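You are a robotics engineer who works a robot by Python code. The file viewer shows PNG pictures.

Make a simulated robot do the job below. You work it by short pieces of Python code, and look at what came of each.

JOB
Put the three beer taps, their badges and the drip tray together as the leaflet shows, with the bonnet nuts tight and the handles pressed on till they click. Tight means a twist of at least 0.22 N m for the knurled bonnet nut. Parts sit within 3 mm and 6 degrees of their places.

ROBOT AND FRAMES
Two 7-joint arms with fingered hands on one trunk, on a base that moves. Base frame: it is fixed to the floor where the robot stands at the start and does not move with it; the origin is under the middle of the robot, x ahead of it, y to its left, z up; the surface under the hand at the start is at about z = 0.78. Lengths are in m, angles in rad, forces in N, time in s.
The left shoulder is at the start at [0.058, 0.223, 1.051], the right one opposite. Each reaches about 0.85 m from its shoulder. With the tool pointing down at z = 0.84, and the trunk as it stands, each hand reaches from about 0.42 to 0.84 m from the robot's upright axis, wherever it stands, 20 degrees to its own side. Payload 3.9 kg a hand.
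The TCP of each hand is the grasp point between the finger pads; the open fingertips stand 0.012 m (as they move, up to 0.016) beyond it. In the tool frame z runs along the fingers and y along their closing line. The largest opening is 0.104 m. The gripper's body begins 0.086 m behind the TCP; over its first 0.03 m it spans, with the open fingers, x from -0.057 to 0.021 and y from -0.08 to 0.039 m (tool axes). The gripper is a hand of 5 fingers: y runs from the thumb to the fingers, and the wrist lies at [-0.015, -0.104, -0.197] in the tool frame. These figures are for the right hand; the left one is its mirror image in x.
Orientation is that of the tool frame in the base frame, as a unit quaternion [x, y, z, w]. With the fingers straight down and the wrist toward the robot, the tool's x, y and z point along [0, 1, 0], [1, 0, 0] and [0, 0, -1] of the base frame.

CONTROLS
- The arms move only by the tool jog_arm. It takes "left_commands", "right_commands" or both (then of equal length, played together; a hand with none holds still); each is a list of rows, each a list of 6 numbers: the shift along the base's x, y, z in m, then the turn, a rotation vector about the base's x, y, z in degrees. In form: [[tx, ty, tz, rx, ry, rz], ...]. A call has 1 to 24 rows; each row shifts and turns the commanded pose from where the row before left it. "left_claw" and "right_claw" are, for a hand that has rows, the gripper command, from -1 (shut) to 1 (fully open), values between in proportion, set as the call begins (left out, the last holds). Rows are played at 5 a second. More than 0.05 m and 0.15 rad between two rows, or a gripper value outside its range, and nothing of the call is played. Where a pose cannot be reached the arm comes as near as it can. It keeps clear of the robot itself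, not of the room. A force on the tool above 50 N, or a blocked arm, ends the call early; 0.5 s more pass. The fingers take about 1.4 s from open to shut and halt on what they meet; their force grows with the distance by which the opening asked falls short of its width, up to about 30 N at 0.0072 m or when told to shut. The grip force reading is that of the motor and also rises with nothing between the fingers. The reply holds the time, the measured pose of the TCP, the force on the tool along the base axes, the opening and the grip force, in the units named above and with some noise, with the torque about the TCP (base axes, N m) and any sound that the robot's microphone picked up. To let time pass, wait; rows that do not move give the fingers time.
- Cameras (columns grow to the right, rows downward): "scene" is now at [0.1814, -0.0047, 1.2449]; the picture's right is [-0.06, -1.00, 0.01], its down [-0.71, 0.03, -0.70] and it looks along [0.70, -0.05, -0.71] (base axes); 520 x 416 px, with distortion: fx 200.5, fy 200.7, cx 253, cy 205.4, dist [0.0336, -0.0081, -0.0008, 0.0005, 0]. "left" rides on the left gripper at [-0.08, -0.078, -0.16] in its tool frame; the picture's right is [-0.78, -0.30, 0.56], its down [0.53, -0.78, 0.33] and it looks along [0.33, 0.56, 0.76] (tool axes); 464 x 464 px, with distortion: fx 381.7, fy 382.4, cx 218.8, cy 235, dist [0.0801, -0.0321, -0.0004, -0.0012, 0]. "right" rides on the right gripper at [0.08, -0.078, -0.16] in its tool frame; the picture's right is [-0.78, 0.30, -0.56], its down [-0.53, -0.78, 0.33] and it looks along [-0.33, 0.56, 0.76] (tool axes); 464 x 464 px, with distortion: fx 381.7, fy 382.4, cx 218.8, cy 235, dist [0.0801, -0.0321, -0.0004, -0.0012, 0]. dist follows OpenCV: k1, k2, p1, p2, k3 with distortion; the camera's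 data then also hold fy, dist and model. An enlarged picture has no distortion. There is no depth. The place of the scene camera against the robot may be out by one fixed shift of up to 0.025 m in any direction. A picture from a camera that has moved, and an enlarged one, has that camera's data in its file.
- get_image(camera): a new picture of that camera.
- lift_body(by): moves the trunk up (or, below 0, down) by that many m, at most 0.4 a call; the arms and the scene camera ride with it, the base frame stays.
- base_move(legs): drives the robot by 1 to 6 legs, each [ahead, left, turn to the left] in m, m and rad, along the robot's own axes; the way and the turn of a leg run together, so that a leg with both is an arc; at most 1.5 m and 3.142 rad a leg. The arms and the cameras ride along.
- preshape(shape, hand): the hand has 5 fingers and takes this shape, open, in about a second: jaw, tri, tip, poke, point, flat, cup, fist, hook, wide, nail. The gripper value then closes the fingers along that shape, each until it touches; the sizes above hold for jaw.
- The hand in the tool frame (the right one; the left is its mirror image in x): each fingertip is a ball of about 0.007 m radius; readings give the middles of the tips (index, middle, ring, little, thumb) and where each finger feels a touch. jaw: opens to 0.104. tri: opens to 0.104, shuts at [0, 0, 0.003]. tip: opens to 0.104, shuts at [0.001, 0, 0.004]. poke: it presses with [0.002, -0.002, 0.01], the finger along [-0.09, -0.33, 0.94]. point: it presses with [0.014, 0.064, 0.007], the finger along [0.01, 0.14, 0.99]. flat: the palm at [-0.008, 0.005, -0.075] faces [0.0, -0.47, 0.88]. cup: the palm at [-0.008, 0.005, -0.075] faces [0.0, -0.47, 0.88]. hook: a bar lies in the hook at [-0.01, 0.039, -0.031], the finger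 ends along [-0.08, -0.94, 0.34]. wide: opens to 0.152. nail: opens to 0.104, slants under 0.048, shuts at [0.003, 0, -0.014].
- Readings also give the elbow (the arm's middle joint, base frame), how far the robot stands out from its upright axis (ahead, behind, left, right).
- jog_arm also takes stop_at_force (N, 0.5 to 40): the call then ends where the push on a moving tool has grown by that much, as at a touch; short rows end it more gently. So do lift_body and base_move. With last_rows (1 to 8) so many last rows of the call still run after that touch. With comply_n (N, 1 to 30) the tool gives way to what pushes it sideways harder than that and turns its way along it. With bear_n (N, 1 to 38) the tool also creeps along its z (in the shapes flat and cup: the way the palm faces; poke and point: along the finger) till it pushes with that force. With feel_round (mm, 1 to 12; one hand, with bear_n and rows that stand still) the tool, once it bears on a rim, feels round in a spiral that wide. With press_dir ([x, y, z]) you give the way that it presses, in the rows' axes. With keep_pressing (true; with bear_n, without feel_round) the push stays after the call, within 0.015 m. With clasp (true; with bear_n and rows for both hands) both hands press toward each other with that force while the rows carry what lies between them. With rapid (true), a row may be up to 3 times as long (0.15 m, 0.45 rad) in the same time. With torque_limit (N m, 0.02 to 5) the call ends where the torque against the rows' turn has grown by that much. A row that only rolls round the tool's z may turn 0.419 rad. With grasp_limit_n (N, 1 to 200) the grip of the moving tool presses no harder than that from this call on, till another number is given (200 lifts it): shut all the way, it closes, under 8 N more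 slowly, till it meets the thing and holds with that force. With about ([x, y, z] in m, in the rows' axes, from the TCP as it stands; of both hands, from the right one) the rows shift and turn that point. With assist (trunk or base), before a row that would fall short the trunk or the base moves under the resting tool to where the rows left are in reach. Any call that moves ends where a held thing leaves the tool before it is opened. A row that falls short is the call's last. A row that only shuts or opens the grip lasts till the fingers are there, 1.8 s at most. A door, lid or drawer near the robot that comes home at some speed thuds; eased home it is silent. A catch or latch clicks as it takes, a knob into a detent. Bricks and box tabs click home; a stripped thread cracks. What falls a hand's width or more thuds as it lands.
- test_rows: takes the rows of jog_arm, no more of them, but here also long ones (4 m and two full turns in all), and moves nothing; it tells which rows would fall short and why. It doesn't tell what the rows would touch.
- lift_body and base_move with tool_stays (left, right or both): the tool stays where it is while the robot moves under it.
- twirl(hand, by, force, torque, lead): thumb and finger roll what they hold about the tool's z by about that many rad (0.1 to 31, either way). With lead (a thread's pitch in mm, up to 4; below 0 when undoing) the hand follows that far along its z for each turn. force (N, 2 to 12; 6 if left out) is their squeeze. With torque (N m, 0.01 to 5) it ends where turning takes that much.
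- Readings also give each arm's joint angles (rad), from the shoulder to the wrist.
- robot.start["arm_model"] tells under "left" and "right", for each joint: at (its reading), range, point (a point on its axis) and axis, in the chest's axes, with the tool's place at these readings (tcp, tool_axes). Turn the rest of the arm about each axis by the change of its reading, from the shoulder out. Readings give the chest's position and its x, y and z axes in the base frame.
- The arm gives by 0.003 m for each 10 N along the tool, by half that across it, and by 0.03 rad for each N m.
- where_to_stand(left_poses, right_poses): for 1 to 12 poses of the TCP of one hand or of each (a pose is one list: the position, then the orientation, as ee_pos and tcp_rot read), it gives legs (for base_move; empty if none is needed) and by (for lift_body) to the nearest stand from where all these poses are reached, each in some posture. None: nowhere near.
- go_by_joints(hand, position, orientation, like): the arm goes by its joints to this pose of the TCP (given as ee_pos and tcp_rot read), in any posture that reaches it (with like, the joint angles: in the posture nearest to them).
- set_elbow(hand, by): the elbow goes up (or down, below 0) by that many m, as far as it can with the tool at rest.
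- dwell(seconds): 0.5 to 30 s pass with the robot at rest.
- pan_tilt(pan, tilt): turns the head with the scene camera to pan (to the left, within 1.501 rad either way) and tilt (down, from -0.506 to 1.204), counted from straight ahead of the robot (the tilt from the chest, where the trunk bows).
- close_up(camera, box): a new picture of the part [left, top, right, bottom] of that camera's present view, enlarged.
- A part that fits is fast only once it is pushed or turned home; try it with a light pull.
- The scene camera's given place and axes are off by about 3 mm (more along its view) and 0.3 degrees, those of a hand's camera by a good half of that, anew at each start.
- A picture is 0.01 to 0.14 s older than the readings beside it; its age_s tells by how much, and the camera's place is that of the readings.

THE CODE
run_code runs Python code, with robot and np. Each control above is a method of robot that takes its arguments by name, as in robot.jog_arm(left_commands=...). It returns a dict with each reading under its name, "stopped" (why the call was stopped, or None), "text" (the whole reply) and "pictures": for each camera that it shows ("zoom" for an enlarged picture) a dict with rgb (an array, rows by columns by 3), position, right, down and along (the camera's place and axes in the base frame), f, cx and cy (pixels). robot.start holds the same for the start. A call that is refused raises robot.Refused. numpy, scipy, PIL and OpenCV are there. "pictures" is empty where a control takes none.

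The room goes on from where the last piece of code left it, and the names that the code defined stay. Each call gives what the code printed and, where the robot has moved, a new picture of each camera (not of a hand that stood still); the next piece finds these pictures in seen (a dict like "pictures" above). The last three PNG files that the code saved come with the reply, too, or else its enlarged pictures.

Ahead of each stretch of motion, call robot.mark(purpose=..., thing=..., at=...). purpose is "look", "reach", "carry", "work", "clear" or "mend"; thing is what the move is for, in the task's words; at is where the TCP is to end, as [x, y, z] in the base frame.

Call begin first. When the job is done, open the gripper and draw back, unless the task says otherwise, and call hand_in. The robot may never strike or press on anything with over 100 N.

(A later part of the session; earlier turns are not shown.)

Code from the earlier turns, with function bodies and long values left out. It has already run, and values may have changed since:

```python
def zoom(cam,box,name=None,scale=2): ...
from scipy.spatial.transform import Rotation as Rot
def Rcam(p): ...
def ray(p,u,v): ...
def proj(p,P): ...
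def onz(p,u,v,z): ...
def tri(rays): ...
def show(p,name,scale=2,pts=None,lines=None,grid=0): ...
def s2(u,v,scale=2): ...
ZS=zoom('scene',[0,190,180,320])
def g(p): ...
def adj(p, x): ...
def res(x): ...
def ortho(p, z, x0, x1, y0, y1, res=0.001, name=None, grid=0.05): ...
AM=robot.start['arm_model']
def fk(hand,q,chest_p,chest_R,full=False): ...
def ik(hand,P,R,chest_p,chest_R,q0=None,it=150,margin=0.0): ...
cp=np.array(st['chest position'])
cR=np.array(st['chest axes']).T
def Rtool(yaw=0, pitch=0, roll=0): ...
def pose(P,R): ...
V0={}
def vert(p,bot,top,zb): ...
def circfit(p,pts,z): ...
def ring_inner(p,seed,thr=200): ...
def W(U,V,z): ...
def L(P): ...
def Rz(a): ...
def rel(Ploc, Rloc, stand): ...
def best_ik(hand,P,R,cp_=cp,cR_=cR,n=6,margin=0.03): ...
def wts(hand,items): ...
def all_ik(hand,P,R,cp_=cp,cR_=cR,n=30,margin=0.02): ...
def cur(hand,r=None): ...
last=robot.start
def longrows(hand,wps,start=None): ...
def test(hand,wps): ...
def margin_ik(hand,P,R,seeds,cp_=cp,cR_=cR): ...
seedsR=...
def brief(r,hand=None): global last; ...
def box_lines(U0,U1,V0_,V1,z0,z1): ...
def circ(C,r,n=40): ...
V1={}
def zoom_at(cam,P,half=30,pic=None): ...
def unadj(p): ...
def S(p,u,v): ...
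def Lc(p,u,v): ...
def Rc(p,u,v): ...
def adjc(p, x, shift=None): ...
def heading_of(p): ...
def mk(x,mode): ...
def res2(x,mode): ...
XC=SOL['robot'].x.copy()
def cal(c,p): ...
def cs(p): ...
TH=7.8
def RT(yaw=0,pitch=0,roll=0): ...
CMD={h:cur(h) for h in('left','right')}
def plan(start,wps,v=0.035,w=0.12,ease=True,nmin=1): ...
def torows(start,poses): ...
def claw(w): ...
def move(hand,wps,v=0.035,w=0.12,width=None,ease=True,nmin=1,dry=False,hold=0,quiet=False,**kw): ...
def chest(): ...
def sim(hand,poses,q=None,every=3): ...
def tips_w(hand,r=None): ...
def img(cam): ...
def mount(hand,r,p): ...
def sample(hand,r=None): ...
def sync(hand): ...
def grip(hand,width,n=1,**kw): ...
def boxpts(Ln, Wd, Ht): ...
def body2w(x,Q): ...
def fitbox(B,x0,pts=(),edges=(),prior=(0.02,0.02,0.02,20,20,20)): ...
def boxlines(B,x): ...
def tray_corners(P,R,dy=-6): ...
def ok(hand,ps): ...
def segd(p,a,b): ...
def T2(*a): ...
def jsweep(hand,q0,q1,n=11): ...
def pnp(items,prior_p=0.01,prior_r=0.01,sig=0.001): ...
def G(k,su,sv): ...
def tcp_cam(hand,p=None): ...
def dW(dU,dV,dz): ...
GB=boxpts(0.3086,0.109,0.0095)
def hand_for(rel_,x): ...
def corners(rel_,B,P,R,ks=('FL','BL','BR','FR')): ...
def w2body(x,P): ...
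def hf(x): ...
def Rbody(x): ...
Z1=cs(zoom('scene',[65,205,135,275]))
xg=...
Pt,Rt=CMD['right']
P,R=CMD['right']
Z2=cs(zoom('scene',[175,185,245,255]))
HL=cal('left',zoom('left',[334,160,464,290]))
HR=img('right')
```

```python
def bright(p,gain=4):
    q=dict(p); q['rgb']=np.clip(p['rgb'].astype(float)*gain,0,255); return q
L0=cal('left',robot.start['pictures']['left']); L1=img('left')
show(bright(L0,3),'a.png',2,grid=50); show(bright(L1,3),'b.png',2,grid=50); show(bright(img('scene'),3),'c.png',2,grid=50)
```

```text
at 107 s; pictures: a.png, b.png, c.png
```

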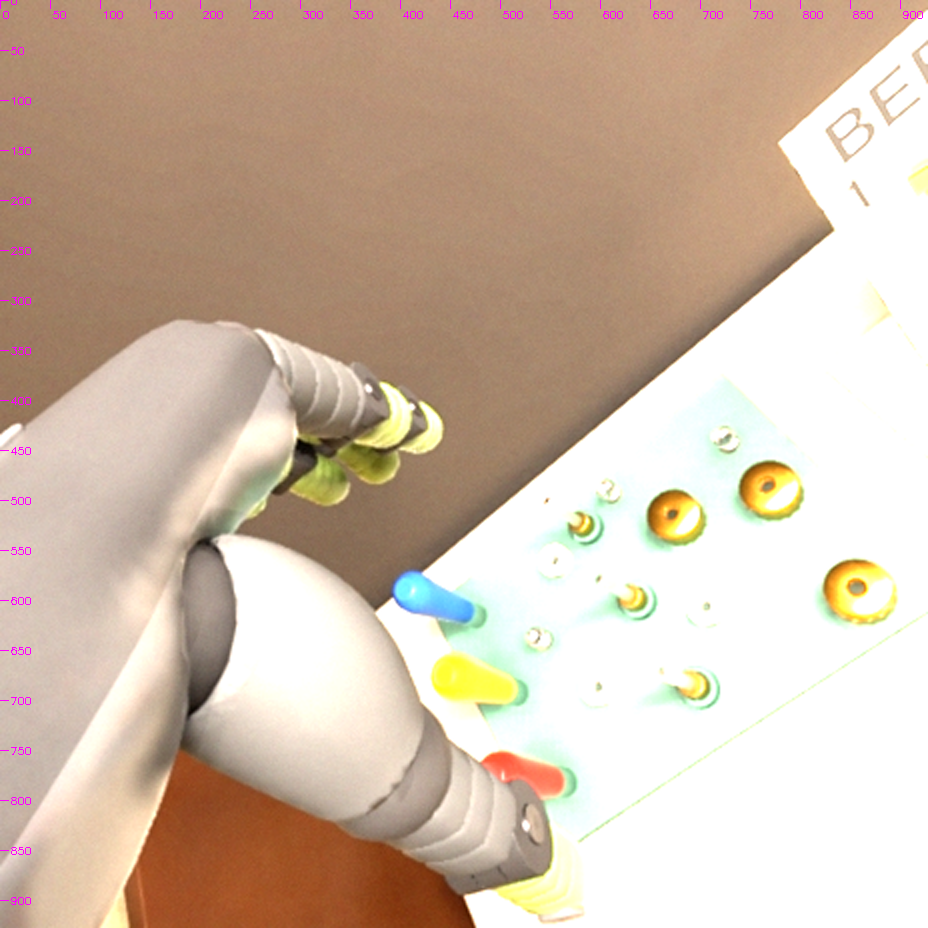

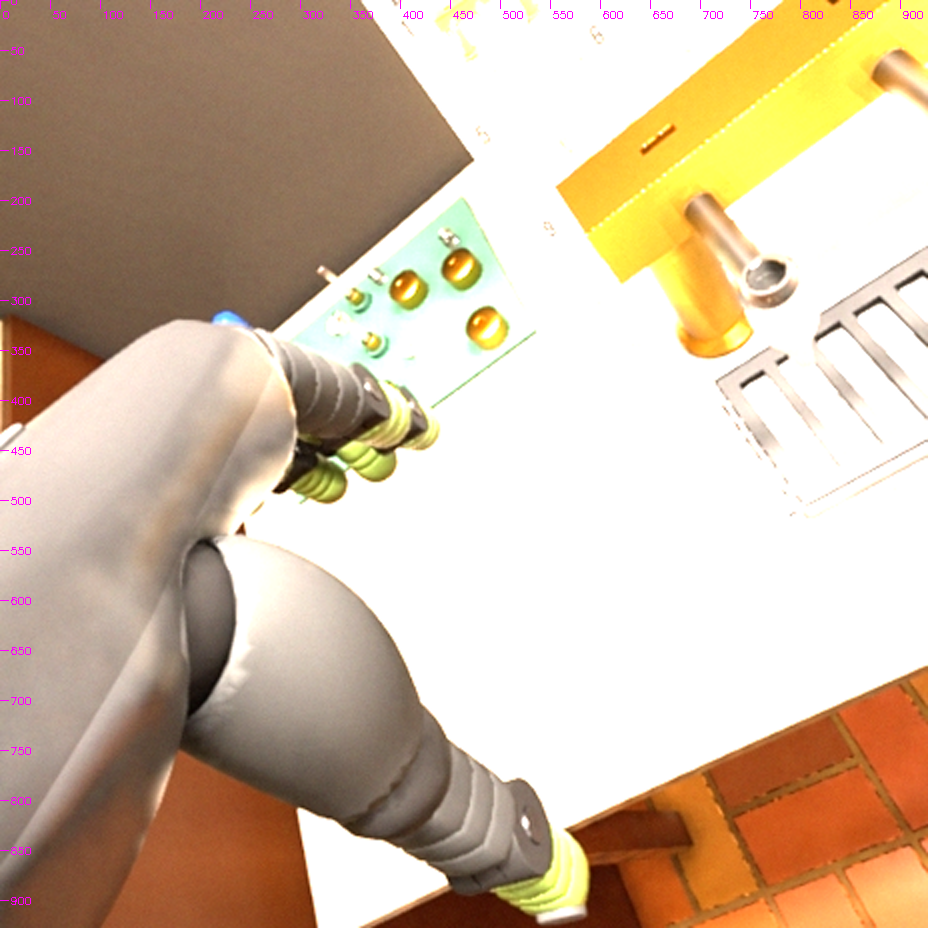

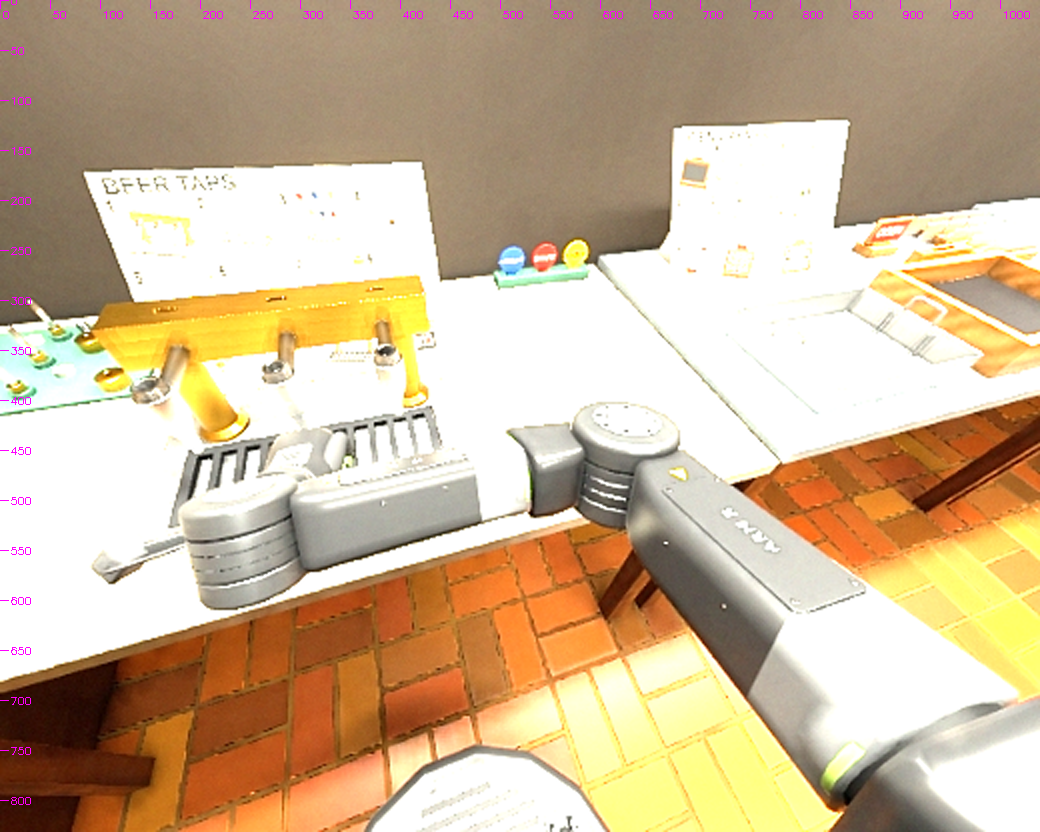

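```python
pS=img('scene'); pR=img('right'); pL=img('left')
show(pS,'s',2,grid=50); show(pR,'r',2,grid=50); show(pL,'l',2,grid=50)
print(XC); print(last['text'][:3000])
```

```text
Traceback (most recent call last):
  File "code94", line 2, in <module>
    show(pS,'s',2,grid=50); show(pR,'r',2,grid=50); show(pL,'l',2,grid=50)
    ~~~~^^^^^^^^^^^^^^^^^^
  File "code6", line 46, in show
    Image.fromarray(im).save(name)
    ~~~~~~~~~~~~~~~~~~~~~~~~^^^^^^
ValueError: unknown file extension:
at 107 s; pictures: none, as the robot has not moved
```

```python
show(pS,'s.png',2,grid=50); show(pR,'r.png',2,grid=50); show(pL,'l.png',2,grid=50)
print(XC); print(last['text'][:3000])
```

```text
[-0.0008 -0.0018  0.0021  0.0009  0.0015  0.0046 -0.0004 -0.0008  0.0002  0.0014 -0.0022 -0.0022 -0.0004 -0.0001 -0.0006 -0.001   0.0001  0.0005  0.0139
 -0.0063  0.0054]
clock: 107.1
left_ee_pos: [0.049, 0.1336, 1.1553]
left_tcp_rot: [0.658, 0.753, -0.002, 0.0]
left_ft_force: [-0.4, -0.6, -0.4]
left_mean force: [-0.19, 0.14, 0.03]
left_torque: [0.01, -0.03, -0.01]
left_gripper_width: 0.1038
left_gripper_force: 0.0
left_shape: jaw
left_fingertips: [[-0.0065, 0.0586, 0.0035], [0.0108, 0.0592, 0.0034], [0.0279, 0.0602, 0.0002], [0.0438, 0.0568, -0.0195], [0.0008, -0.0594, 0.0018]]
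left_joint angles: [2.208, 1.134, -0.998, 1.916, 1.644, -1.984, 0.777]
left_elbow: [-0.1732, 0.2965, 1.1308]
right_ee_pos: [0.2018, -0.0902, 0.8039]
right_tcp_rot: [0.656, 0.743, 0.063, 0.116]
right_ft_force: [-3.3, -0.4, -0.2]
right_mean force: [-0.26, -0.02, 0.29]
right_torque: [-0.01, 0.01, -0.01]
right_gripper_width: 0.0216
right_gripper_force: 0.1
right_shape: nail
right_fingertips: [[0.0034, 0.0178, -0.0131], [-0.0092, -0.004, -0.0474], [-0.0255, -0.0074, -0.0545], [-0.0365, -0.0083, -0.0621], [0.0022, -0.0189, -0.0148]]
right_touch: [-, -, -, -, [-0.002, -0.0134, -0.0072]]
right_joint angles: [1.398, 0.059, -1.489, 1.747, 0.337, -1.78, 1.477]
right_elbow: [0.0994, -0.4044, 0.9412]
right joints allow a turn about the tool's z of: [1.571, -3.491]
trunk travel left (down, up): [-0.175, 0.217]
robot x, y, heading: [-0.2937, -0.2363, 0.133]
stands out: [0.563, 0.424, 0.591, 0.283]
chest position: [-0.2756, -0.2307, 1.0559]
chest axes: [[0.9769, 0.1319, -0.1682], [-0.1342, 0.991, -0.002], [0.1664, 0.0245, 0.9858]]
head pan, tilt: [-0.302, 0.66]
at 107 s; pictures: s.png, r.png, l.png
```

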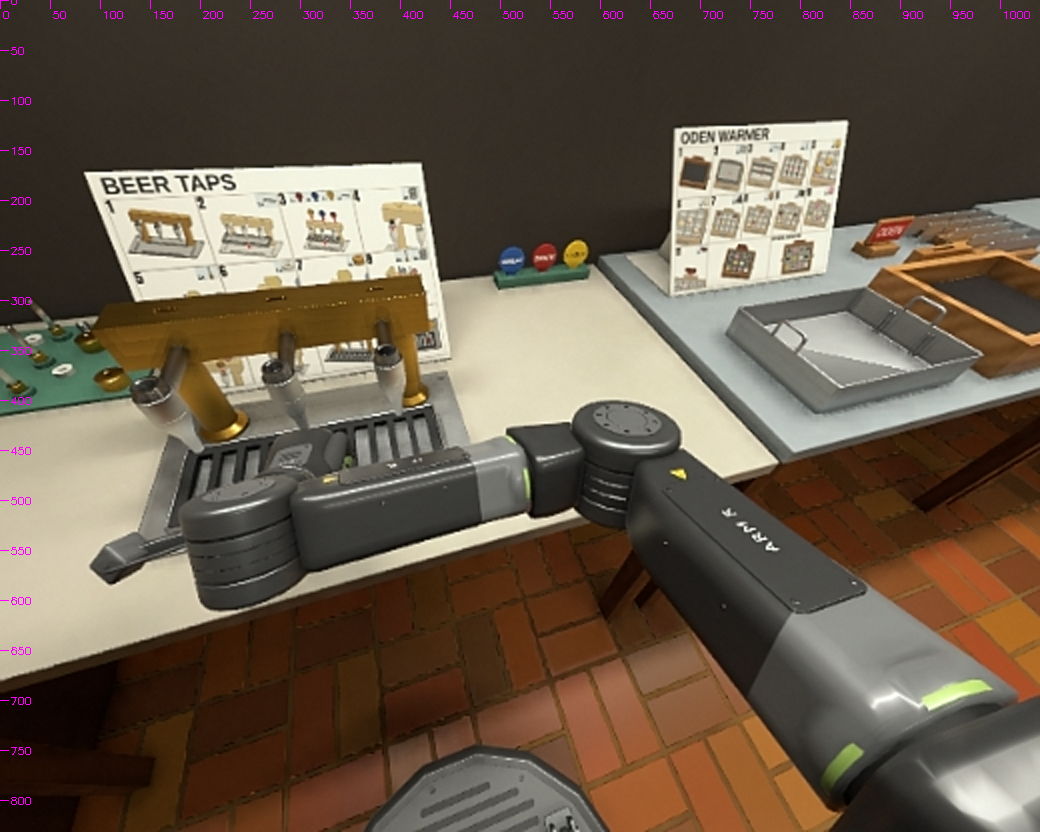

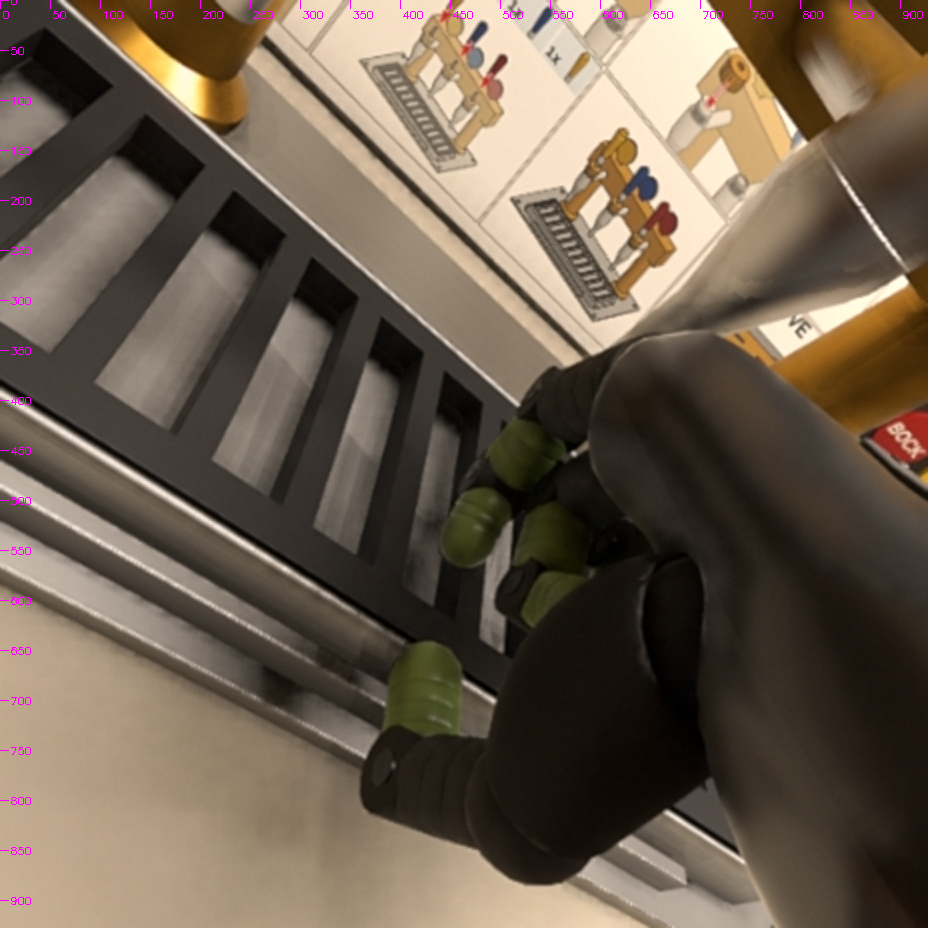

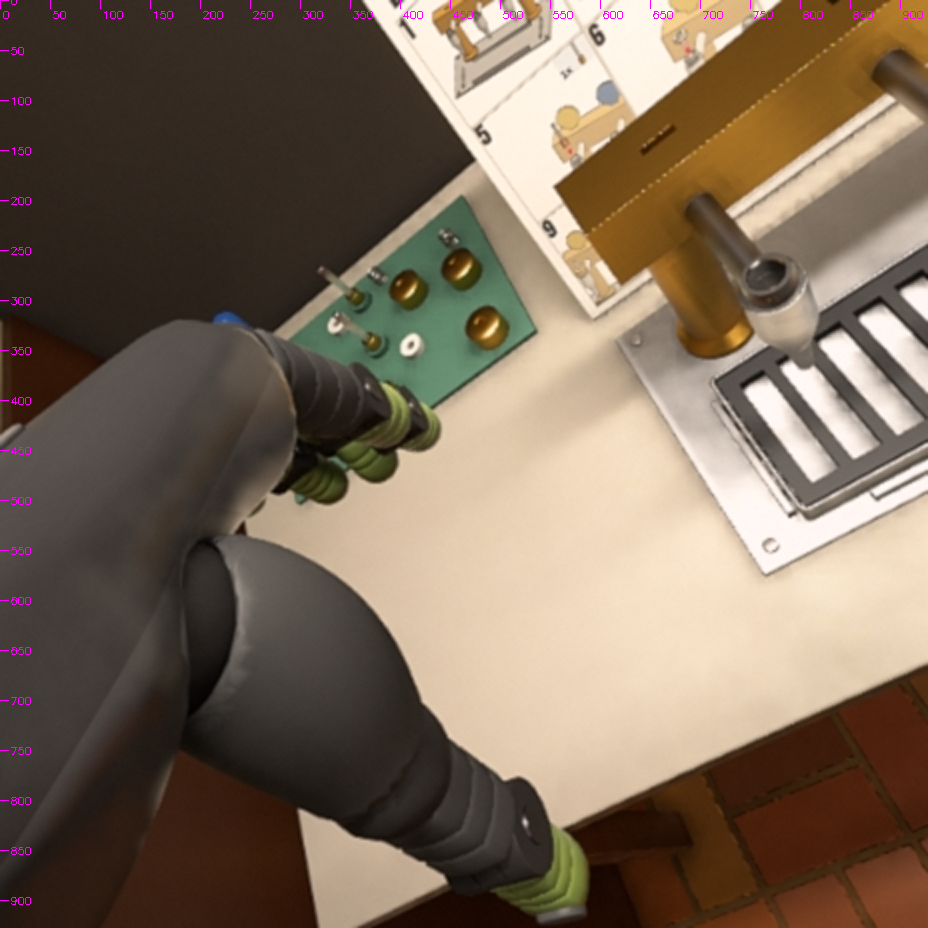

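```python
zB=cs(zoom_at('scene',W(0.413,-0.47,0.82),24))
show(zB,'zb.png',2,grid=50)
print(V0.keys(),V1.keys())
for k,d in (('badges',V0),('bad',V1)):
    p=d[k]; print(k,L(p['position']),p['f'],p['rgb'].shape)
show(cs(V0['badges']),'zb0.png',2,grid=50); show(cs(V1['bad']),'zb1.png',2,grid=50)
print(L(zB['position']),zB['f'])
```

```text
dict_keys(['tapL', 'tapM', 'tapR', 'slotL', 'slotM', 'slotR', 'ribL', 'ribR', 'tray', 'trayF', 'trayN', 'grate', 'grateN', 'badges']) dict_keys(['tower', 'right', 'rc', 'lc', 'bl', 'br', 'bad'])
badges [-0.0372  0.0756  1.2509] 1319.8 (417, 520, 3)
bad [-0.2332 -0.1119  1.2427] 1310.8 (417, 520, 3)
[-0.3662 -0.1166  1.2474] 1744.2
at 107 s; pictures: zb.png, zb0.png, zb1.png
```

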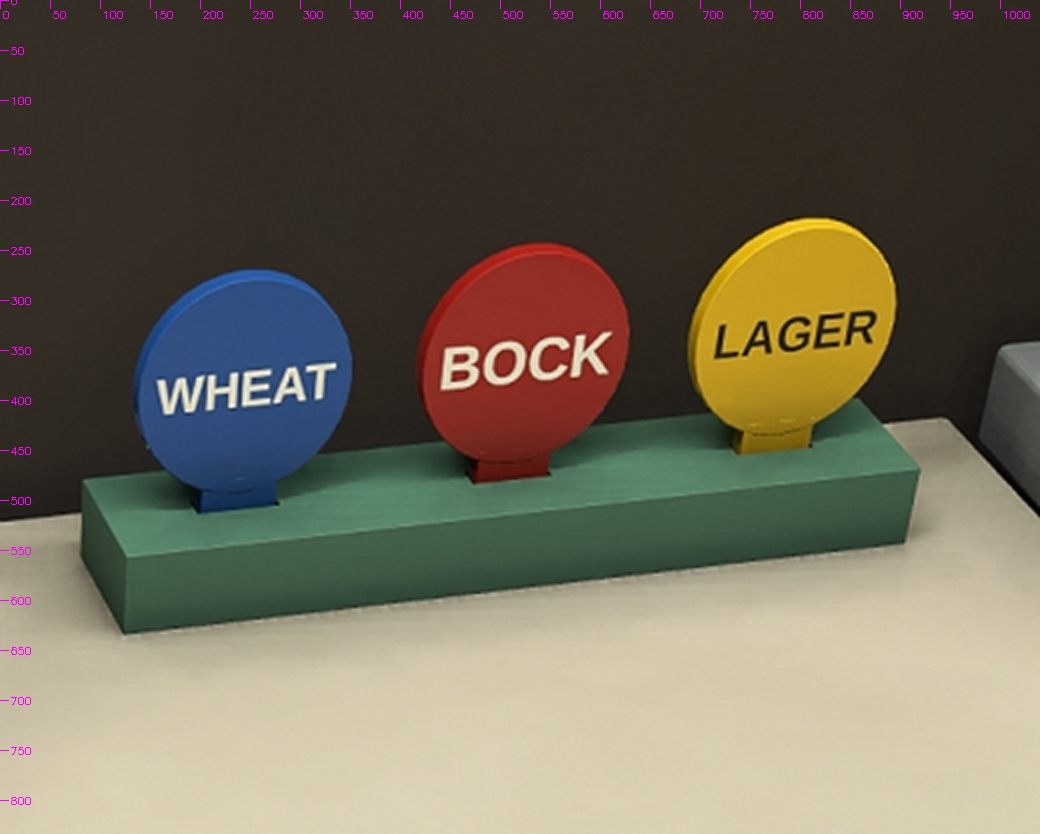

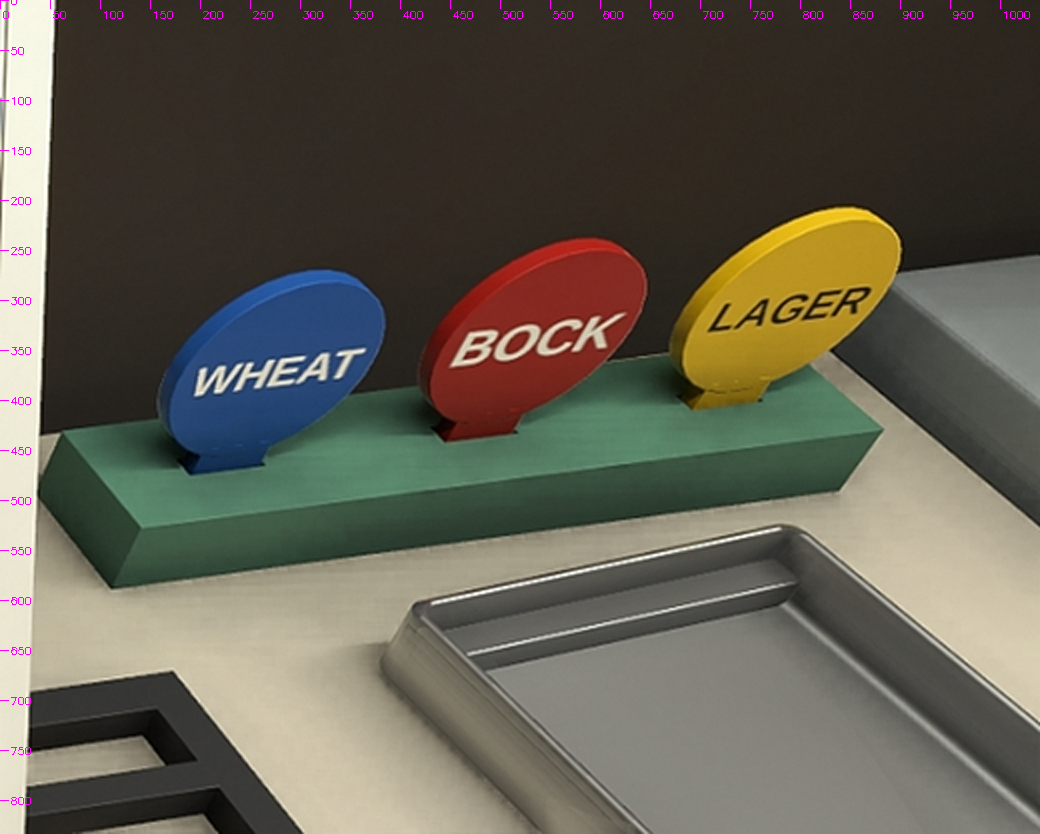

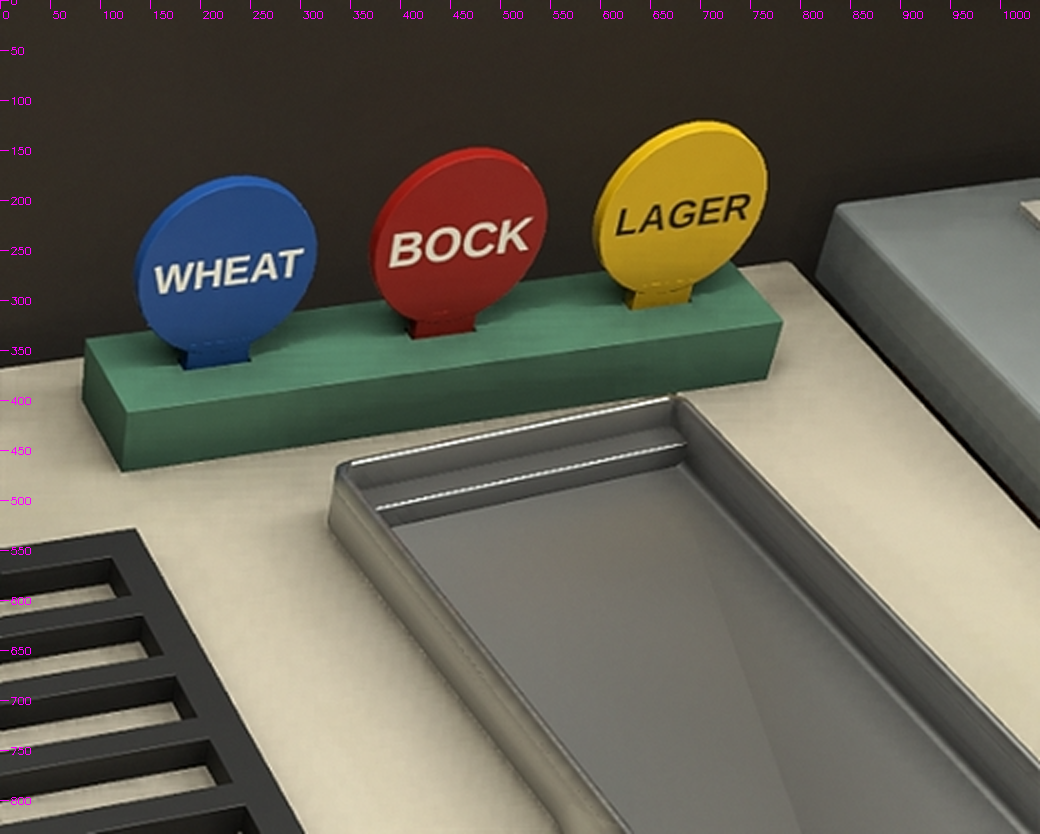

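```python
z0=cs(V0['badges']); z1=cs(V1['bad'])
T={'blue':[((199,512),(194,474),(187,368)),((277,505),(264,465),(249,361))],
   'red':[((476,483),(447,441),(416,339)),((548,475),(515,432),(474,331))],
   'yellow':[((741,455),(695,409),(634,310)),((811,447),(761,401),(690,303))]}
for k,v in T.items():
    for a,b,c in v:
        print(k,T2((zB,a),(z0,b),(z1,c)),[np.round(L(onz(p,*s2(*q),0.805)),4) for p,q in ((zB,a),(z0,b),(z1,c))])
def onU(p,uv,U):
    o,d=ray(p,*s2(*uv)); o=L(o); d=Rz(-TH)@d; return o+d*(U-o[0])/d[0]
def onV(p,uv,V):
    o,d=ray(p,*s2(*uv)); o=L(o); d=Rz(-TH)@d; return o+d*(V-o[1])/d[1]
# disc front face outline in zB
for k,pts in {'blue':[(351,372),(262,277),(141,400),(190,480),(310,455),(180,310),(325,303)],'red':[(629,340),(545,251),(423,370),(465,452),(590,425),(465,282),(606,277)],'yellow':[(895,300),(818,226),(695,355),(735,425),(860,390),(735,262),(876,250)]}.items():
    Q=np.array([onU(zB,q,0.4105) for q in pts])[:,1:]
    A=np.c_[2*Q,np.ones(len(Q))]; s=np.linalg.lstsq(A,(Q**2).sum(1),rcond=None)[0]
    print(k,s[:2],np.sqrt(s[2]+s[:2]@s[:2]))
# wall left edge
for q in [(10,318),(105,360)]:
    o,d=ray(pL,*s2(*q)); print(L(o),Rz(-TH)@d)
```

```text
blue (array([ 0.4238, -0.3915,  0.8012]), array([0.0043, 0.0084, 0.0042])) [array([ 0.41  , -0.3849,  0.805 ]), array([ 0.4299, -0.3986,  0.805 ]), array([ 0.4118, -0.3856,  0.805 ])]
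blue (array([ 0.4244, -0.4126,  0.8004]), array([0.004 , 0.0085, 0.0045])) [array([ 0.4092, -0.4055,  0.805 ]), array([ 0.4297, -0.419 ,  0.805 ]), array([ 0.411 , -0.4053,  0.805 ])]
red (array([ 0.4258, -0.4688,  0.7991]), array([0.0038, 0.008 , 0.0043])) [array([ 0.4091, -0.4598,  0.805 ]), array([ 0.4294, -0.4732,  0.805 ]), array([ 0.4105, -0.4601,  0.805 ])]
red (array([ 0.4255, -0.4889,  0.7993]), array([0.0037, 0.0081, 0.0044])) [array([ 0.4091, -0.4799,  0.805 ]), array([ 0.4293, -0.4937,  0.805 ]), array([ 0.4105, -0.4796,  0.805 ])]
yellow (array([ 0.4263, -0.5454,  0.7983]), array([0.0037, 0.0078, 0.0042])) [array([ 0.4084, -0.5343,  0.805 ]), array([ 0.4288, -0.5484,  0.805 ]), array([ 0.4099, -0.5345,  0.805 ])]
yellow (array([ 0.4259, -0.5656,  0.7984]), array([0.0034, 0.0077, 0.0044])) [array([ 0.4085, -0.5546,  0.805 ]), array([ 0.4284, -0.5686,  0.805 ]), array([ 0.4096, -0.554 ,  0.805 ])]
blue [-0.3956  0.8374] 0.027332985574875106
red [-0.4701  0.8368] 0.02787069545131687
yellow [-0.5448  0.8367] 0.02787110486336795
[-0.2428  0.1603  1.3181] [ 0.7518  0.5658 -0.3387]
[-0.2428  0.1603  1.3181] [ 0.7234  0.5382 -0.4324]
at 107 s; pictures: none, as the robot has not moved
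```

```python
for z0,z1 in ((V0['badges'],V1['bad']),):
  for k,v in T.items():
    for a,b,c in v:
        print(k,T2((zB,a),(z0,b),(z1,c)),[np.round(L(onz(p,*s2(*q),0.805)),4) for p,q in ((zB,a),(z0,b),(z1,c))])
print(ZS.keys() if isinstance(ZS,dict) else type(ZS))
```

```text
blue (array([ 0.4078, -0.3832,  0.8014]), array([0.0045, 0.0048, 0.0093])) [array([ 0.41  , -0.3849,  0.805 ]), array([ 0.4106, -0.3846,  0.805 ]), array([ 0.3874, -0.3737,  0.805 ])]
blue (array([ 0.4084, -0.4041,  0.8006]), array([0.0046, 0.0049, 0.0094])) [array([ 0.4092, -0.4055,  0.805 ]), array([ 0.4106, -0.4048,  0.805 ]), array([ 0.3868, -0.3932,  0.805 ])]
red (array([ 0.4099, -0.4598,  0.7994]), array([0.0046, 0.0046, 0.0092])) [array([ 0.4091, -0.4598,  0.805 ]), array([ 0.4106, -0.4586,  0.805 ]), array([ 0.3866, -0.4474,  0.805 ])]
red (array([ 0.4096, -0.4796,  0.7997]), array([0.0046, 0.0047, 0.0092])) [array([ 0.4091, -0.4799,  0.805 ]), array([ 0.4106, -0.4789,  0.805 ]), array([ 0.3867, -0.4667,  0.805 ])]
yellow (array([ 0.4104, -0.5356,  0.7988]), array([0.0044, 0.0045, 0.009 ])) [array([ 0.4084, -0.5343,  0.805 ]), array([ 0.4104, -0.5332,  0.805 ]), array([ 0.3865, -0.5209,  0.805 ])]
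yellow (array([ 0.4101, -0.5556,  0.799 ]), array([0.0046, 0.0045, 0.0091])) [array([ 0.4085, -0.5546,  0.805 ]), array([ 0.4102, -0.5532,  0.805 ]), array([ 0.3863, -0.5402,  0.805 ])]
dict_keys(['position', 'right', 'down', 'along', 'f', 'cx', 'cy', 'age_s', 'rgb'])
at 107 s; pictures: none, as the robot has not moved
```

```python
ZSc=cs(ZS)
a=[];
for p,qs in ((pL,[(10,318),(105,360)]),(ZSc,[(0,200),(90,255)])):
    for q in qs:
        o,d=ray(p,*s2(*q)); o=L(o); d=Rz(-TH)@d; a.append((o,d)); print(o,d,[np.round((o+d*(U-o[0])/d[0])[1:],3) for U in (0.45,0.5,0.55)])
show(ZSc,'zs.png',2,grid=50)
show(V0['slotM'],'slot.png',2,grid=50)
zl=cs(zoom('scene',[138,88,182,130])); show(zl,'leaf3.png',2)
```

```text
[-0.2428  0.1603  1.3181] [ 0.7518  0.5658 -0.3387] [array([0.682, 1.006]), array([0.719, 0.983]), array([0.757, 0.961])]
[-0.2428  0.1603  1.3181] [ 0.7234  0.5382 -0.4324] [array([0.676, 0.904]), array([0.713, 0.874]), array([0.75 , 0.844])]
[-0.0382  0.0759  1.25  ] [ 0.5555  0.6748 -0.4859] [array([0.669, 0.823]), array([0.73 , 0.779]), array([0.79 , 0.736])]
[-0.0382  0.0759  1.25  ] [ 0.5448  0.6548 -0.5238] [array([0.663, 0.781]), array([0.723, 0.733]), array([0.783, 0.685])]
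at 107 s; pictures: zs.png, slot.png, leaf3.png
```

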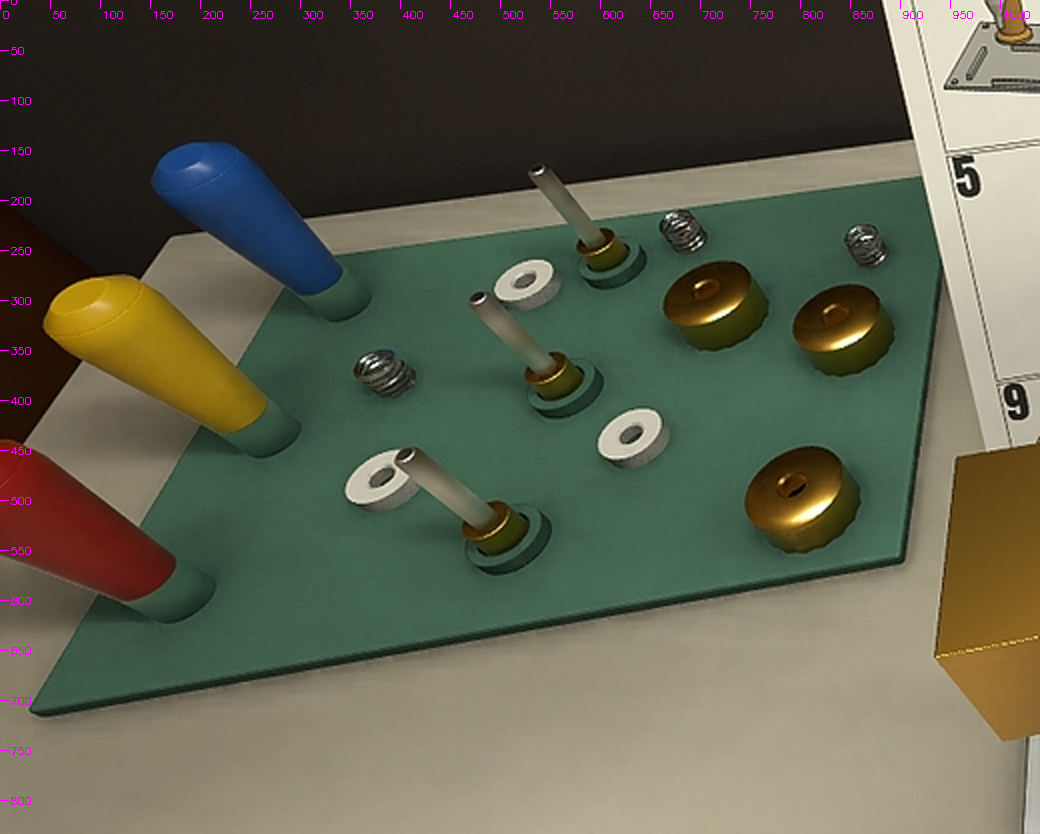

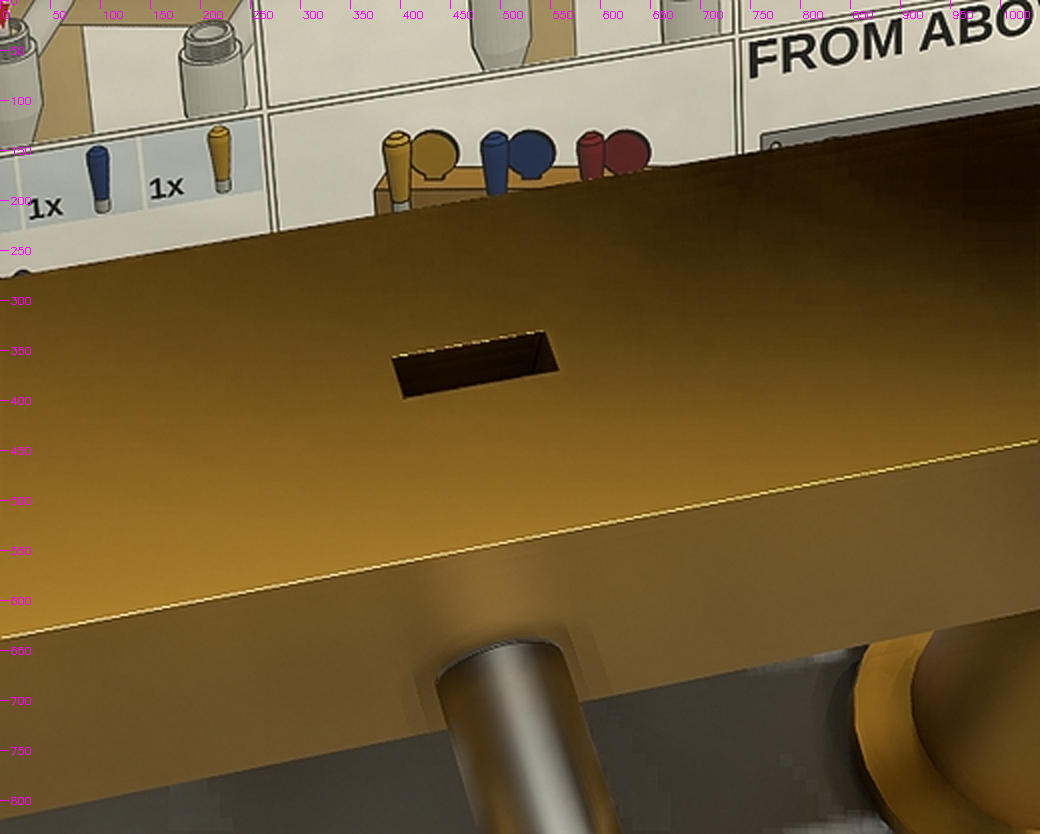

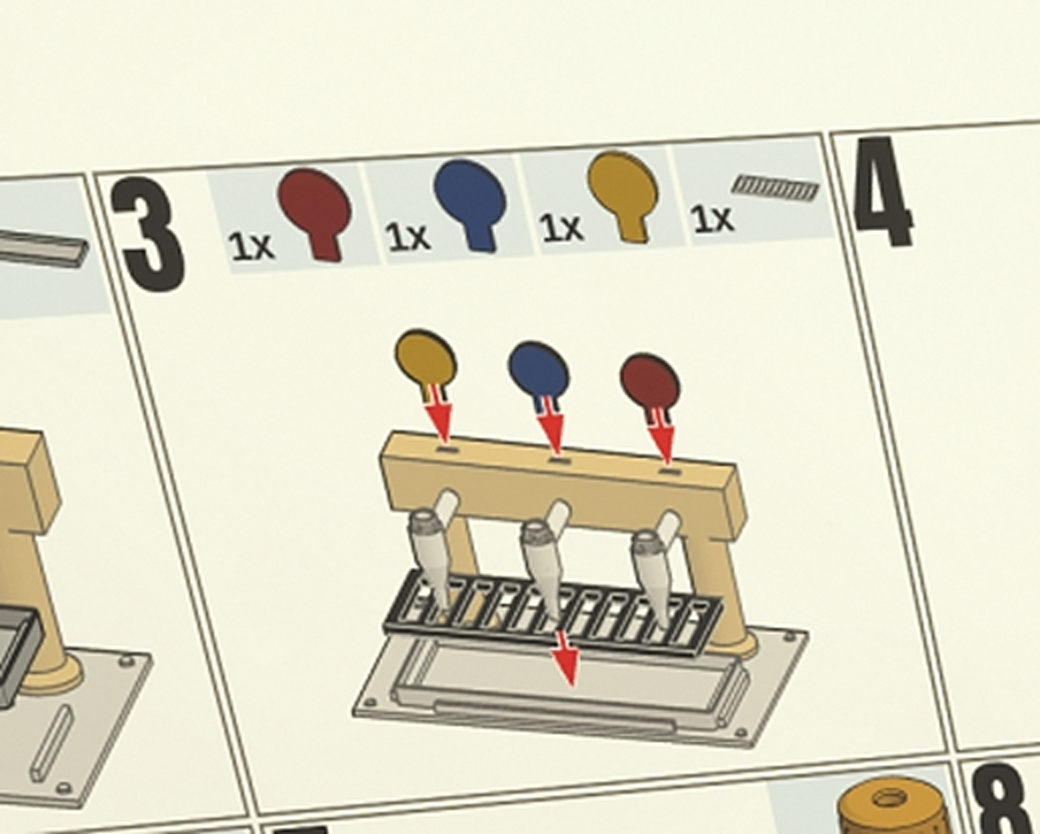

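```python
BADGE={'yellow':-0.5445,'blue':-0.395,'red':-0.470}; SLOT={'yellow':0.1105,'blue':0.001,'red':-0.108}
def pose7(P,R): return list(map(float,P))+list(map(float,Rot.from_matrix(R).as_quat()))
for pit in (5,12,20):
    ps=[pose7(W(0.4125,v,z),RT(0,pit)) for v in (-0.5445,-0.395) for z in (0.83,0.90)]+[pose7(W(0.1086,v,z),RT(0,pit)) for v in (0.1105,0.001,-0.108) for z in (1.0,1.06)]
    print(pit,robot.where_to_stand(right_poses=ps)['text'].split('\n')[0])
print(cp,cR); print(AM['right']['range']); print(AM['left']['range']); print(seedsR)
for lift in (0.1,0.17):
  for stand in ((-0.30,-0.13,0),(-0.33,-0.18,0),(-0.31,-0.2,0)):
    out=[]
    for P in [(0.4125,-0.5445,0.835),(0.4125,-0.395,0.835),(0.1086,0.1105,1.01),(0.1086,0.1105,1.06),(0.1086,0.001,1.05),(0.1086,-0.108,1.05)]:
        Pr,Rr=rel(P,Rtool(0,12),stand)
        m,q=margin_ik('right',Pr,Rr,[np.array(last['right_joint angles'])],cp+[0,0,lift],cR)
        out.append((round(m,3),None if q is None else np.round(q,1).tolist()))
    print(lift,stand); [print('   ',o) for o in out]
```

```text
5 legs: [[0.3, -0.075, 0.0], [0.0, 0.0, 0.262]]
12 legs: [[0.3, -0.075, 0.0], [0.0, 0.0, 0.262]]
20 legs: [[0.3, 0.0, 0.0]]
[0.0204 0.0018 1.0565] [[ 0.9858  0.      0.1681]
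 [-0.0002  1.      0.0011]
 [-0.1681 -0.0011  0.9858]]
[[-1.15192, 2.96706], [-0.40143, 2.56563], [-2.56563, 2.56563], [0.03491, 2.51327], [-2.86234, 2.86234], [-2.00713, 2.00713], [-3.00197, 3.00197]]
[[-1.15192, 2.96706], [-0.40143, 2.56563], [-2.56563, 2.56563], [0.03491, 2.51327], [-2.86234, 2.86234], [-2.00713, 2.00713], [-3.00197, 3.00197]]
[array([ 1.7,  0.5, -1.8,  1.8,  1. , -1.7,  1.6]), array([ 1.3,  1. , -1.2,  1.3,  2. , -1.3, -1. ]), array([ 1.8,  0.1, -1.9,  2.2,  0.5, -1.7,  2. ])]
0.1 (-0.3, -0.13, 0)
    (0.3, [1.5, 0.9, -1.6, 1.0, 1.2, -0.5, 0.4])
    (0.3, [1.4, 0.7, -1.5, 1.3, 0.7, -0.7, 0.9])
    (np.float64(-0.008), None)
    (np.float64(-0.005), None)
    (0.2, [2.0, -0.1, -1.5, 1.9, 1.1, -1.8, 1.9])
    (0.2, [2.0, 0.2, -1.5, 2.2, 1.1, -1.8, 1.9])
0.1 (-0.33, -0.18, 0)
    (0.3, [1.5, 0.7, -1.5, 0.9, 1.1, -0.5, 0.4])
    (0.3, [1.4, 0.5, -1.4, 1.1, 0.7, -0.7, 0.9])
    (np.float64(-0.044), None)
    (np.float64(-0.041), None)
    (0.1, [1.8, -0.2, -1.4, 1.6, 0.8, -1.9, 1.7])
    (0.3, [2.1, 0.1, -1.6, 2.0, 1.1, -1.7, 1.9])
0.1 (-0.31, -0.2, 0)
    (0.3, [1.4, 0.8, -1.5, 1.1, 1.0, -0.6, 0.6])
    (0.3, [1.4, 0.6, -1.4, 1.2, 0.6, -0.8, 1.0])
    (np.float64(-0.07), None)
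    (np.float64(-0.07), None)
    (0.05, [1.8, -0.3, -1.4, 1.6, 0.8, -2.0, 1.7])
    (0.3, [2.1, 0.0, -1.6, 2.0, 1.1, -1.7, 2.0])
0.17 (-0.3, -0.13, 0)
    (0.3, [1.4, 0.8, -1.8, 0.8, 1.4, -0.3, 0.3])
    (0.3, [1.3, 0.6, -1.5, 1.1, 0.6, -0.6, 1.0])
    (np.float64(-0.008), None)
    (np.float64(-0.008), None)
    (0.2, [1.9, -0.1, -1.7, 1.9, 0.9, -1.8, 2.0])
    (0.2, [1.9, 0.2, -1.7, 2.2, 0.9, -1.8, 2.0])
0.17 (-0.33, -0.18, 0)
    (0.3, [1.4, 0.6, -1.7, 0.7, 1.3, -0.3, 0.4])
    (0.3, [1.3, 0.5, -1.5, 0.9, 0.6, -0.6, 1.0])
    (np.float64(-0.043), None)
    (np.float64(-0.044), None)
    (0.1, [1.6, -0.2, -1.5, 1.7, 0.6, -1.9, 1.7])
    (0.3, [1.9, 0.1, -1.7, 2.0, 0.9, -1.7, 2.0])
0.17 (-0.31, -0.2, 0)
    (0.3, [1.4, 0.7, -1.7, 0.9, 0.9, -0.4, 0.7])
    (0.3, [1.3, 0.5, -1.5, 1.1, 0.5, -0.7, 1.1])
    (np.float64(-0.072), None)
    (np.float64(-0.073), None)
    (0.05, [1.6, -0.3, -1.4, 1.6, 0.5, -2.0, 1.7])
    (0.3, [2.0, -0.0, -1.7, 2.0, 0.9, -1.7, 2.0])
at 107 s; pictures: scene
```

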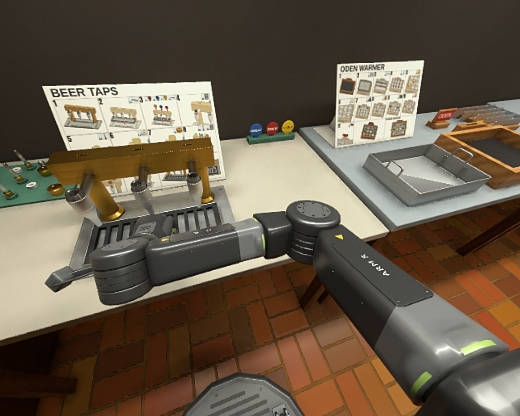

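```python
q_r=np.array(last['right_joint angles'])
sd=[np.array([1.9,-0.1,-1.6,1.7,0.9,-1.8,1.9]),q_r]
for pit in (10,18):
 for lift in (0.15,):
  for stand in ((-0.30,-0.09,0),(-0.30,-0.05,0),(-0.27,-0.05,0),(-0.33,-0.08,0),(-0.27,-0.02,0),(-0.30,-0.10,10),(-0.30,-0.13,15)):
    out=[]
    for P in [(0.4125,-0.5445,0.835),(0.4125,-0.5445,0.90),(0.1086,0.1105,1.01),(0.1086,0.1105,1.06),(0.1086,0.001,1.05),(0.1086,-0.108,1.01),(0.1086,-0.108,1.05)]:
        Pr,Rr=rel(P,Rtool(0,pit),stand)
        m,q=margin_ik('right',Pr,Rr,sd,cp+[0,0,lift],cR)
        out.append(round(float(m),3))
        if P[2]==0.835: q4=None if q is None else round(q[3],2)
    print(pit,lift,stand,out,q4)
```

```text
10 0.15 (-0.3, -0.09, 0) [0.3, 0.3, 0.05, 0.05, 0.3, 0.1, 0.1] 0.72
10 0.15 (-0.3, -0.05, 0) [0.3, 0.3, 0.2, 0.2, 0.3, 0.05, 0.1] 0.48
10 0.15 (-0.27, -0.05, 0) [0.3, 0.3, 0.1, 0.1, 0.3, 0.0, 0.0] 0.79
10 0.15 (-0.33, -0.08, 0) [-0.002, 0.3, 0.1, 0.1, 0.3, 0.2, 0.2] None
10 0.15 (-0.27, -0.02, 0) [0.3, 0.3, 0.2, 0.2, 0.2, -0.012, -0.011] 0.63
10 0.15 (-0.3, -0.1, 10) [0.3, 0.3, 0.2, 0.2, 0.3, 0.05, 0.05] 0.99
10 0.15 (-0.3, -0.13, 15) [0.3, 0.3, 0.2, 0.2, 0.3, 0.05, 0.05] 1.16
18 0.15 (-0.3, -0.09, 0) [0.3, 0.3, 0.05, 0.05, 0.3, 0.1, 0.1] 0.85
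18 0.15 (-0.3, -0.05, 0) [0.3, 0.3, 0.1, 0.1, 0.3, 0.0, 0.0] 0.66
18 0.15 (-0.27, -0.05, 0) [0.3, 0.3, 0.1, 0.1, 0.2, -0.01, -0.013] 0.9
18 0.15 (-0.33, -0.08, 0) [0.3, 0.3, 0.1, 0.1, 0.3, 0.1, 0.1] 0.5
18 0.15 (-0.27, -0.02, 0) [0.3, 0.3, 0.1, 0.2, 0.1, -0.027, -0.029] 0.76
18 0.15 (-0.3, -0.1, 10) [0.3, 0.3, 0.1, 0.1, 0.3, 0.0, 0.0] 1.08
18 0.15 (-0.3, -0.13, 15) [0.3, 0.3, 0.1, 0.1, 0.3, 0.05, 0.0] 1.23
at 107 s; pictures: none, as the robot has not moved
```

```python
P0,R0_=CMD['right']; print(L(P0),L(cur('right')[0]))
p0=L(P0)
wps=[(W(p0[0]-0.004,p0[1],p0[2]+0.014),R0_),(W(-0.085,-0.01,0.828),R0_),(W(-0.115,-0.10,0.845),RT(0,12)),(W(-0.09,-0.27,0.85),RT(0,10)),(W(0.07,-0.46,0.85),RT(0,10))]
ps=plan(CMD['right'],wps,v=0.03); print(len(ps),ok('right',ps)); q=sim('right',ps)
```

```text
[-0.0441 -0.0045  0.8046] [-0.0453 -0.0038  0.8039]
21 True
0 0.0 [ 1.42  0.06 -1.46  1.76  0.37 -1.8   1.46] tcp [-0.048 -0.005  0.818] elb [-0.188 -0.303  0.948] wr [-0.196 -0.002  0.985]
3 0.0 [ 1.4   0.17 -1.42  2.05  0.4  -1.95  1.52] tcp [-0.101 -0.042  0.837] elb [-0.192 -0.338  0.943] wr [-0.248 -0.047  1.006]
6 0.0001 [ 1.36  0.49 -1.33  2.33  0.47 -1.89  1.5 ] tcp [-0.117 -0.134  0.847] elb [-0.222 -0.441  0.945] wr [-0.259 -0.149  1.019]
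9 0.0001 [ 1.33  0.84 -1.24  2.4   0.57 -1.66  1.37] tcp [-0.103 -0.225  0.85 ] elb [-0.284 -0.534  0.964] wr [-0.242 -0.24   1.024]
12 0.0001 [ 1.31  1.1  -1.18  2.32  0.68 -1.38  1.2 ] tcp [-0.076 -0.303  0.85 ] elb [-0.348 -0.587  0.989] wr [-0.214 -0.318  1.026]
15 0.0001 [ 1.31  1.22 -1.15  2.11  0.8  -1.13  0.98] tcp [-0.028 -0.374  0.85 ] elb [-0.378 -0.604  1.003] wr [-0.165 -0.389  1.026]
18 0.0002 [ 1.35  1.17 -1.15  1.77  0.95 -0.98  0.69] tcp [ 0.041 -0.439  0.85 ] elb [-0.363 -0.597  1.003] wr [-0.097 -0.454  1.026]
20 0.0001 [ 1.37  1.11 -1.15  1.61  1.01 -0.94  0.57] tcp [ 0.07 -0.46  0.85] elb [-0.347 -0.589  1.   ] wr [-0.067 -0.475  1.026]
at 107 s; pictures: scene
```

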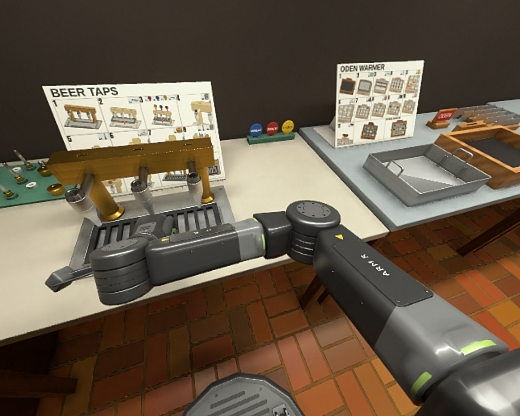

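```python
wps=[(W(p0[0]-0.003,p0[1],p0[2]+0.014),R0_),(W(-0.08,-0.012,0.828),R0_),(W(-0.098,-0.10,0.845),RT(0,12)),(W(-0.06,-0.27,0.85),RT(0,10)),(W(0.07,-0.47,0.85),RT(0,10))]
robot.mark(purpose='clear',thing='grate',at=W(-0.08,-0.012,0.828).tolist())
r=move('right',wps[:1],v=0.007,nmin=2,ease=False)
r=move('right',wps[1:],v=0.035)
if not r['stopped']:
    robot.mark(purpose='reach',thing='yellow badge',at=W(0.4125,-0.5445,0.835).tolist())
    r=brief(robot.lift_body(by=0.14)); print(r['text'].split('trunk travel')[1])
    sync('right'); sync('left')
```

```text
t=108.2 stop=None
 right UVz=[-0.0492 -0.0045  0.817 ] zaxis=[ 0.246 -0.094 -0.965] yaw=0.2 F=[-4.4  0.3 -1.7] T=[-0.03 -0.1   0.06] w=0.0185 gf=0.1 q=[ 1.41  0.06 -1.47  1.77  0.35 -1.81  1.46]
  | right_touch: [[0.0017, 0.0555, -0.0384], -, -, -, -]
  | right joints allow a turn about the tool's z of: [1.571, -3.665]
  meas-cmd [-0.0021  0.     -0.0016] 0.56
t=112.2 stop=None
 right UVz=[ 0.0675 -0.472   0.8499] zaxis=[ 0.183 -0.001 -0.983] yaw=-0.1 F=[-0.5 -0.1 -0.5] T=[ 0.01 -0.01  0.03] w=0.0208 gf=0.0 q=[ 1.38  1.14 -1.16  1.61  1.03 -0.92  0.55]
  | right joints allow a turn about the tool's z of: [2.618, -1.745]
  meas-cmd [-0.0025 -0.002  -0.0001] 0.58
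t=114.5 stop=None
 left UVz=[-0.1647  0.2384  1.2945] zaxis=[-0.003 -0.003 -1.   ] yaw=0.1 F=[ 0.1 -0.1 -0.3] T=[-0.01 -0.01  0.03] w=0.1038 gf=0.1 q=[ 1.86  1.04 -0.83  1.84  1.48 -2.01  0.71]
 right UVz=[ 0.0706 -0.4716  0.9869] zaxis=[ 0.177  0.001 -0.984] yaw=0.1 F=[-0.   0.4 -0.8] T=[ 0.01 -0.01  0.02] w=0.0208 gf=0.0 q=[ 0.99  0.89 -0.71  1.4   0.89 -1.05  0.32]
 left (down, up): [-0.315, 0.077]
robot x, y, heading: [-0.2937, -0.2363, 0.133]
stands out: [0.682, 0.358, 0.577, 0.545]
chest position: [-0.3162, -0.24, 1.2018]
chest axes: [[0.9907, 0.1341, -0.0238], [-0.1341, 0.991, 0.0001], [0.0236, 0.0031, 0.9997]]
head pan, tilt: [-0.302, 0.66]
at 114 s; pictures: scene, right, left
```

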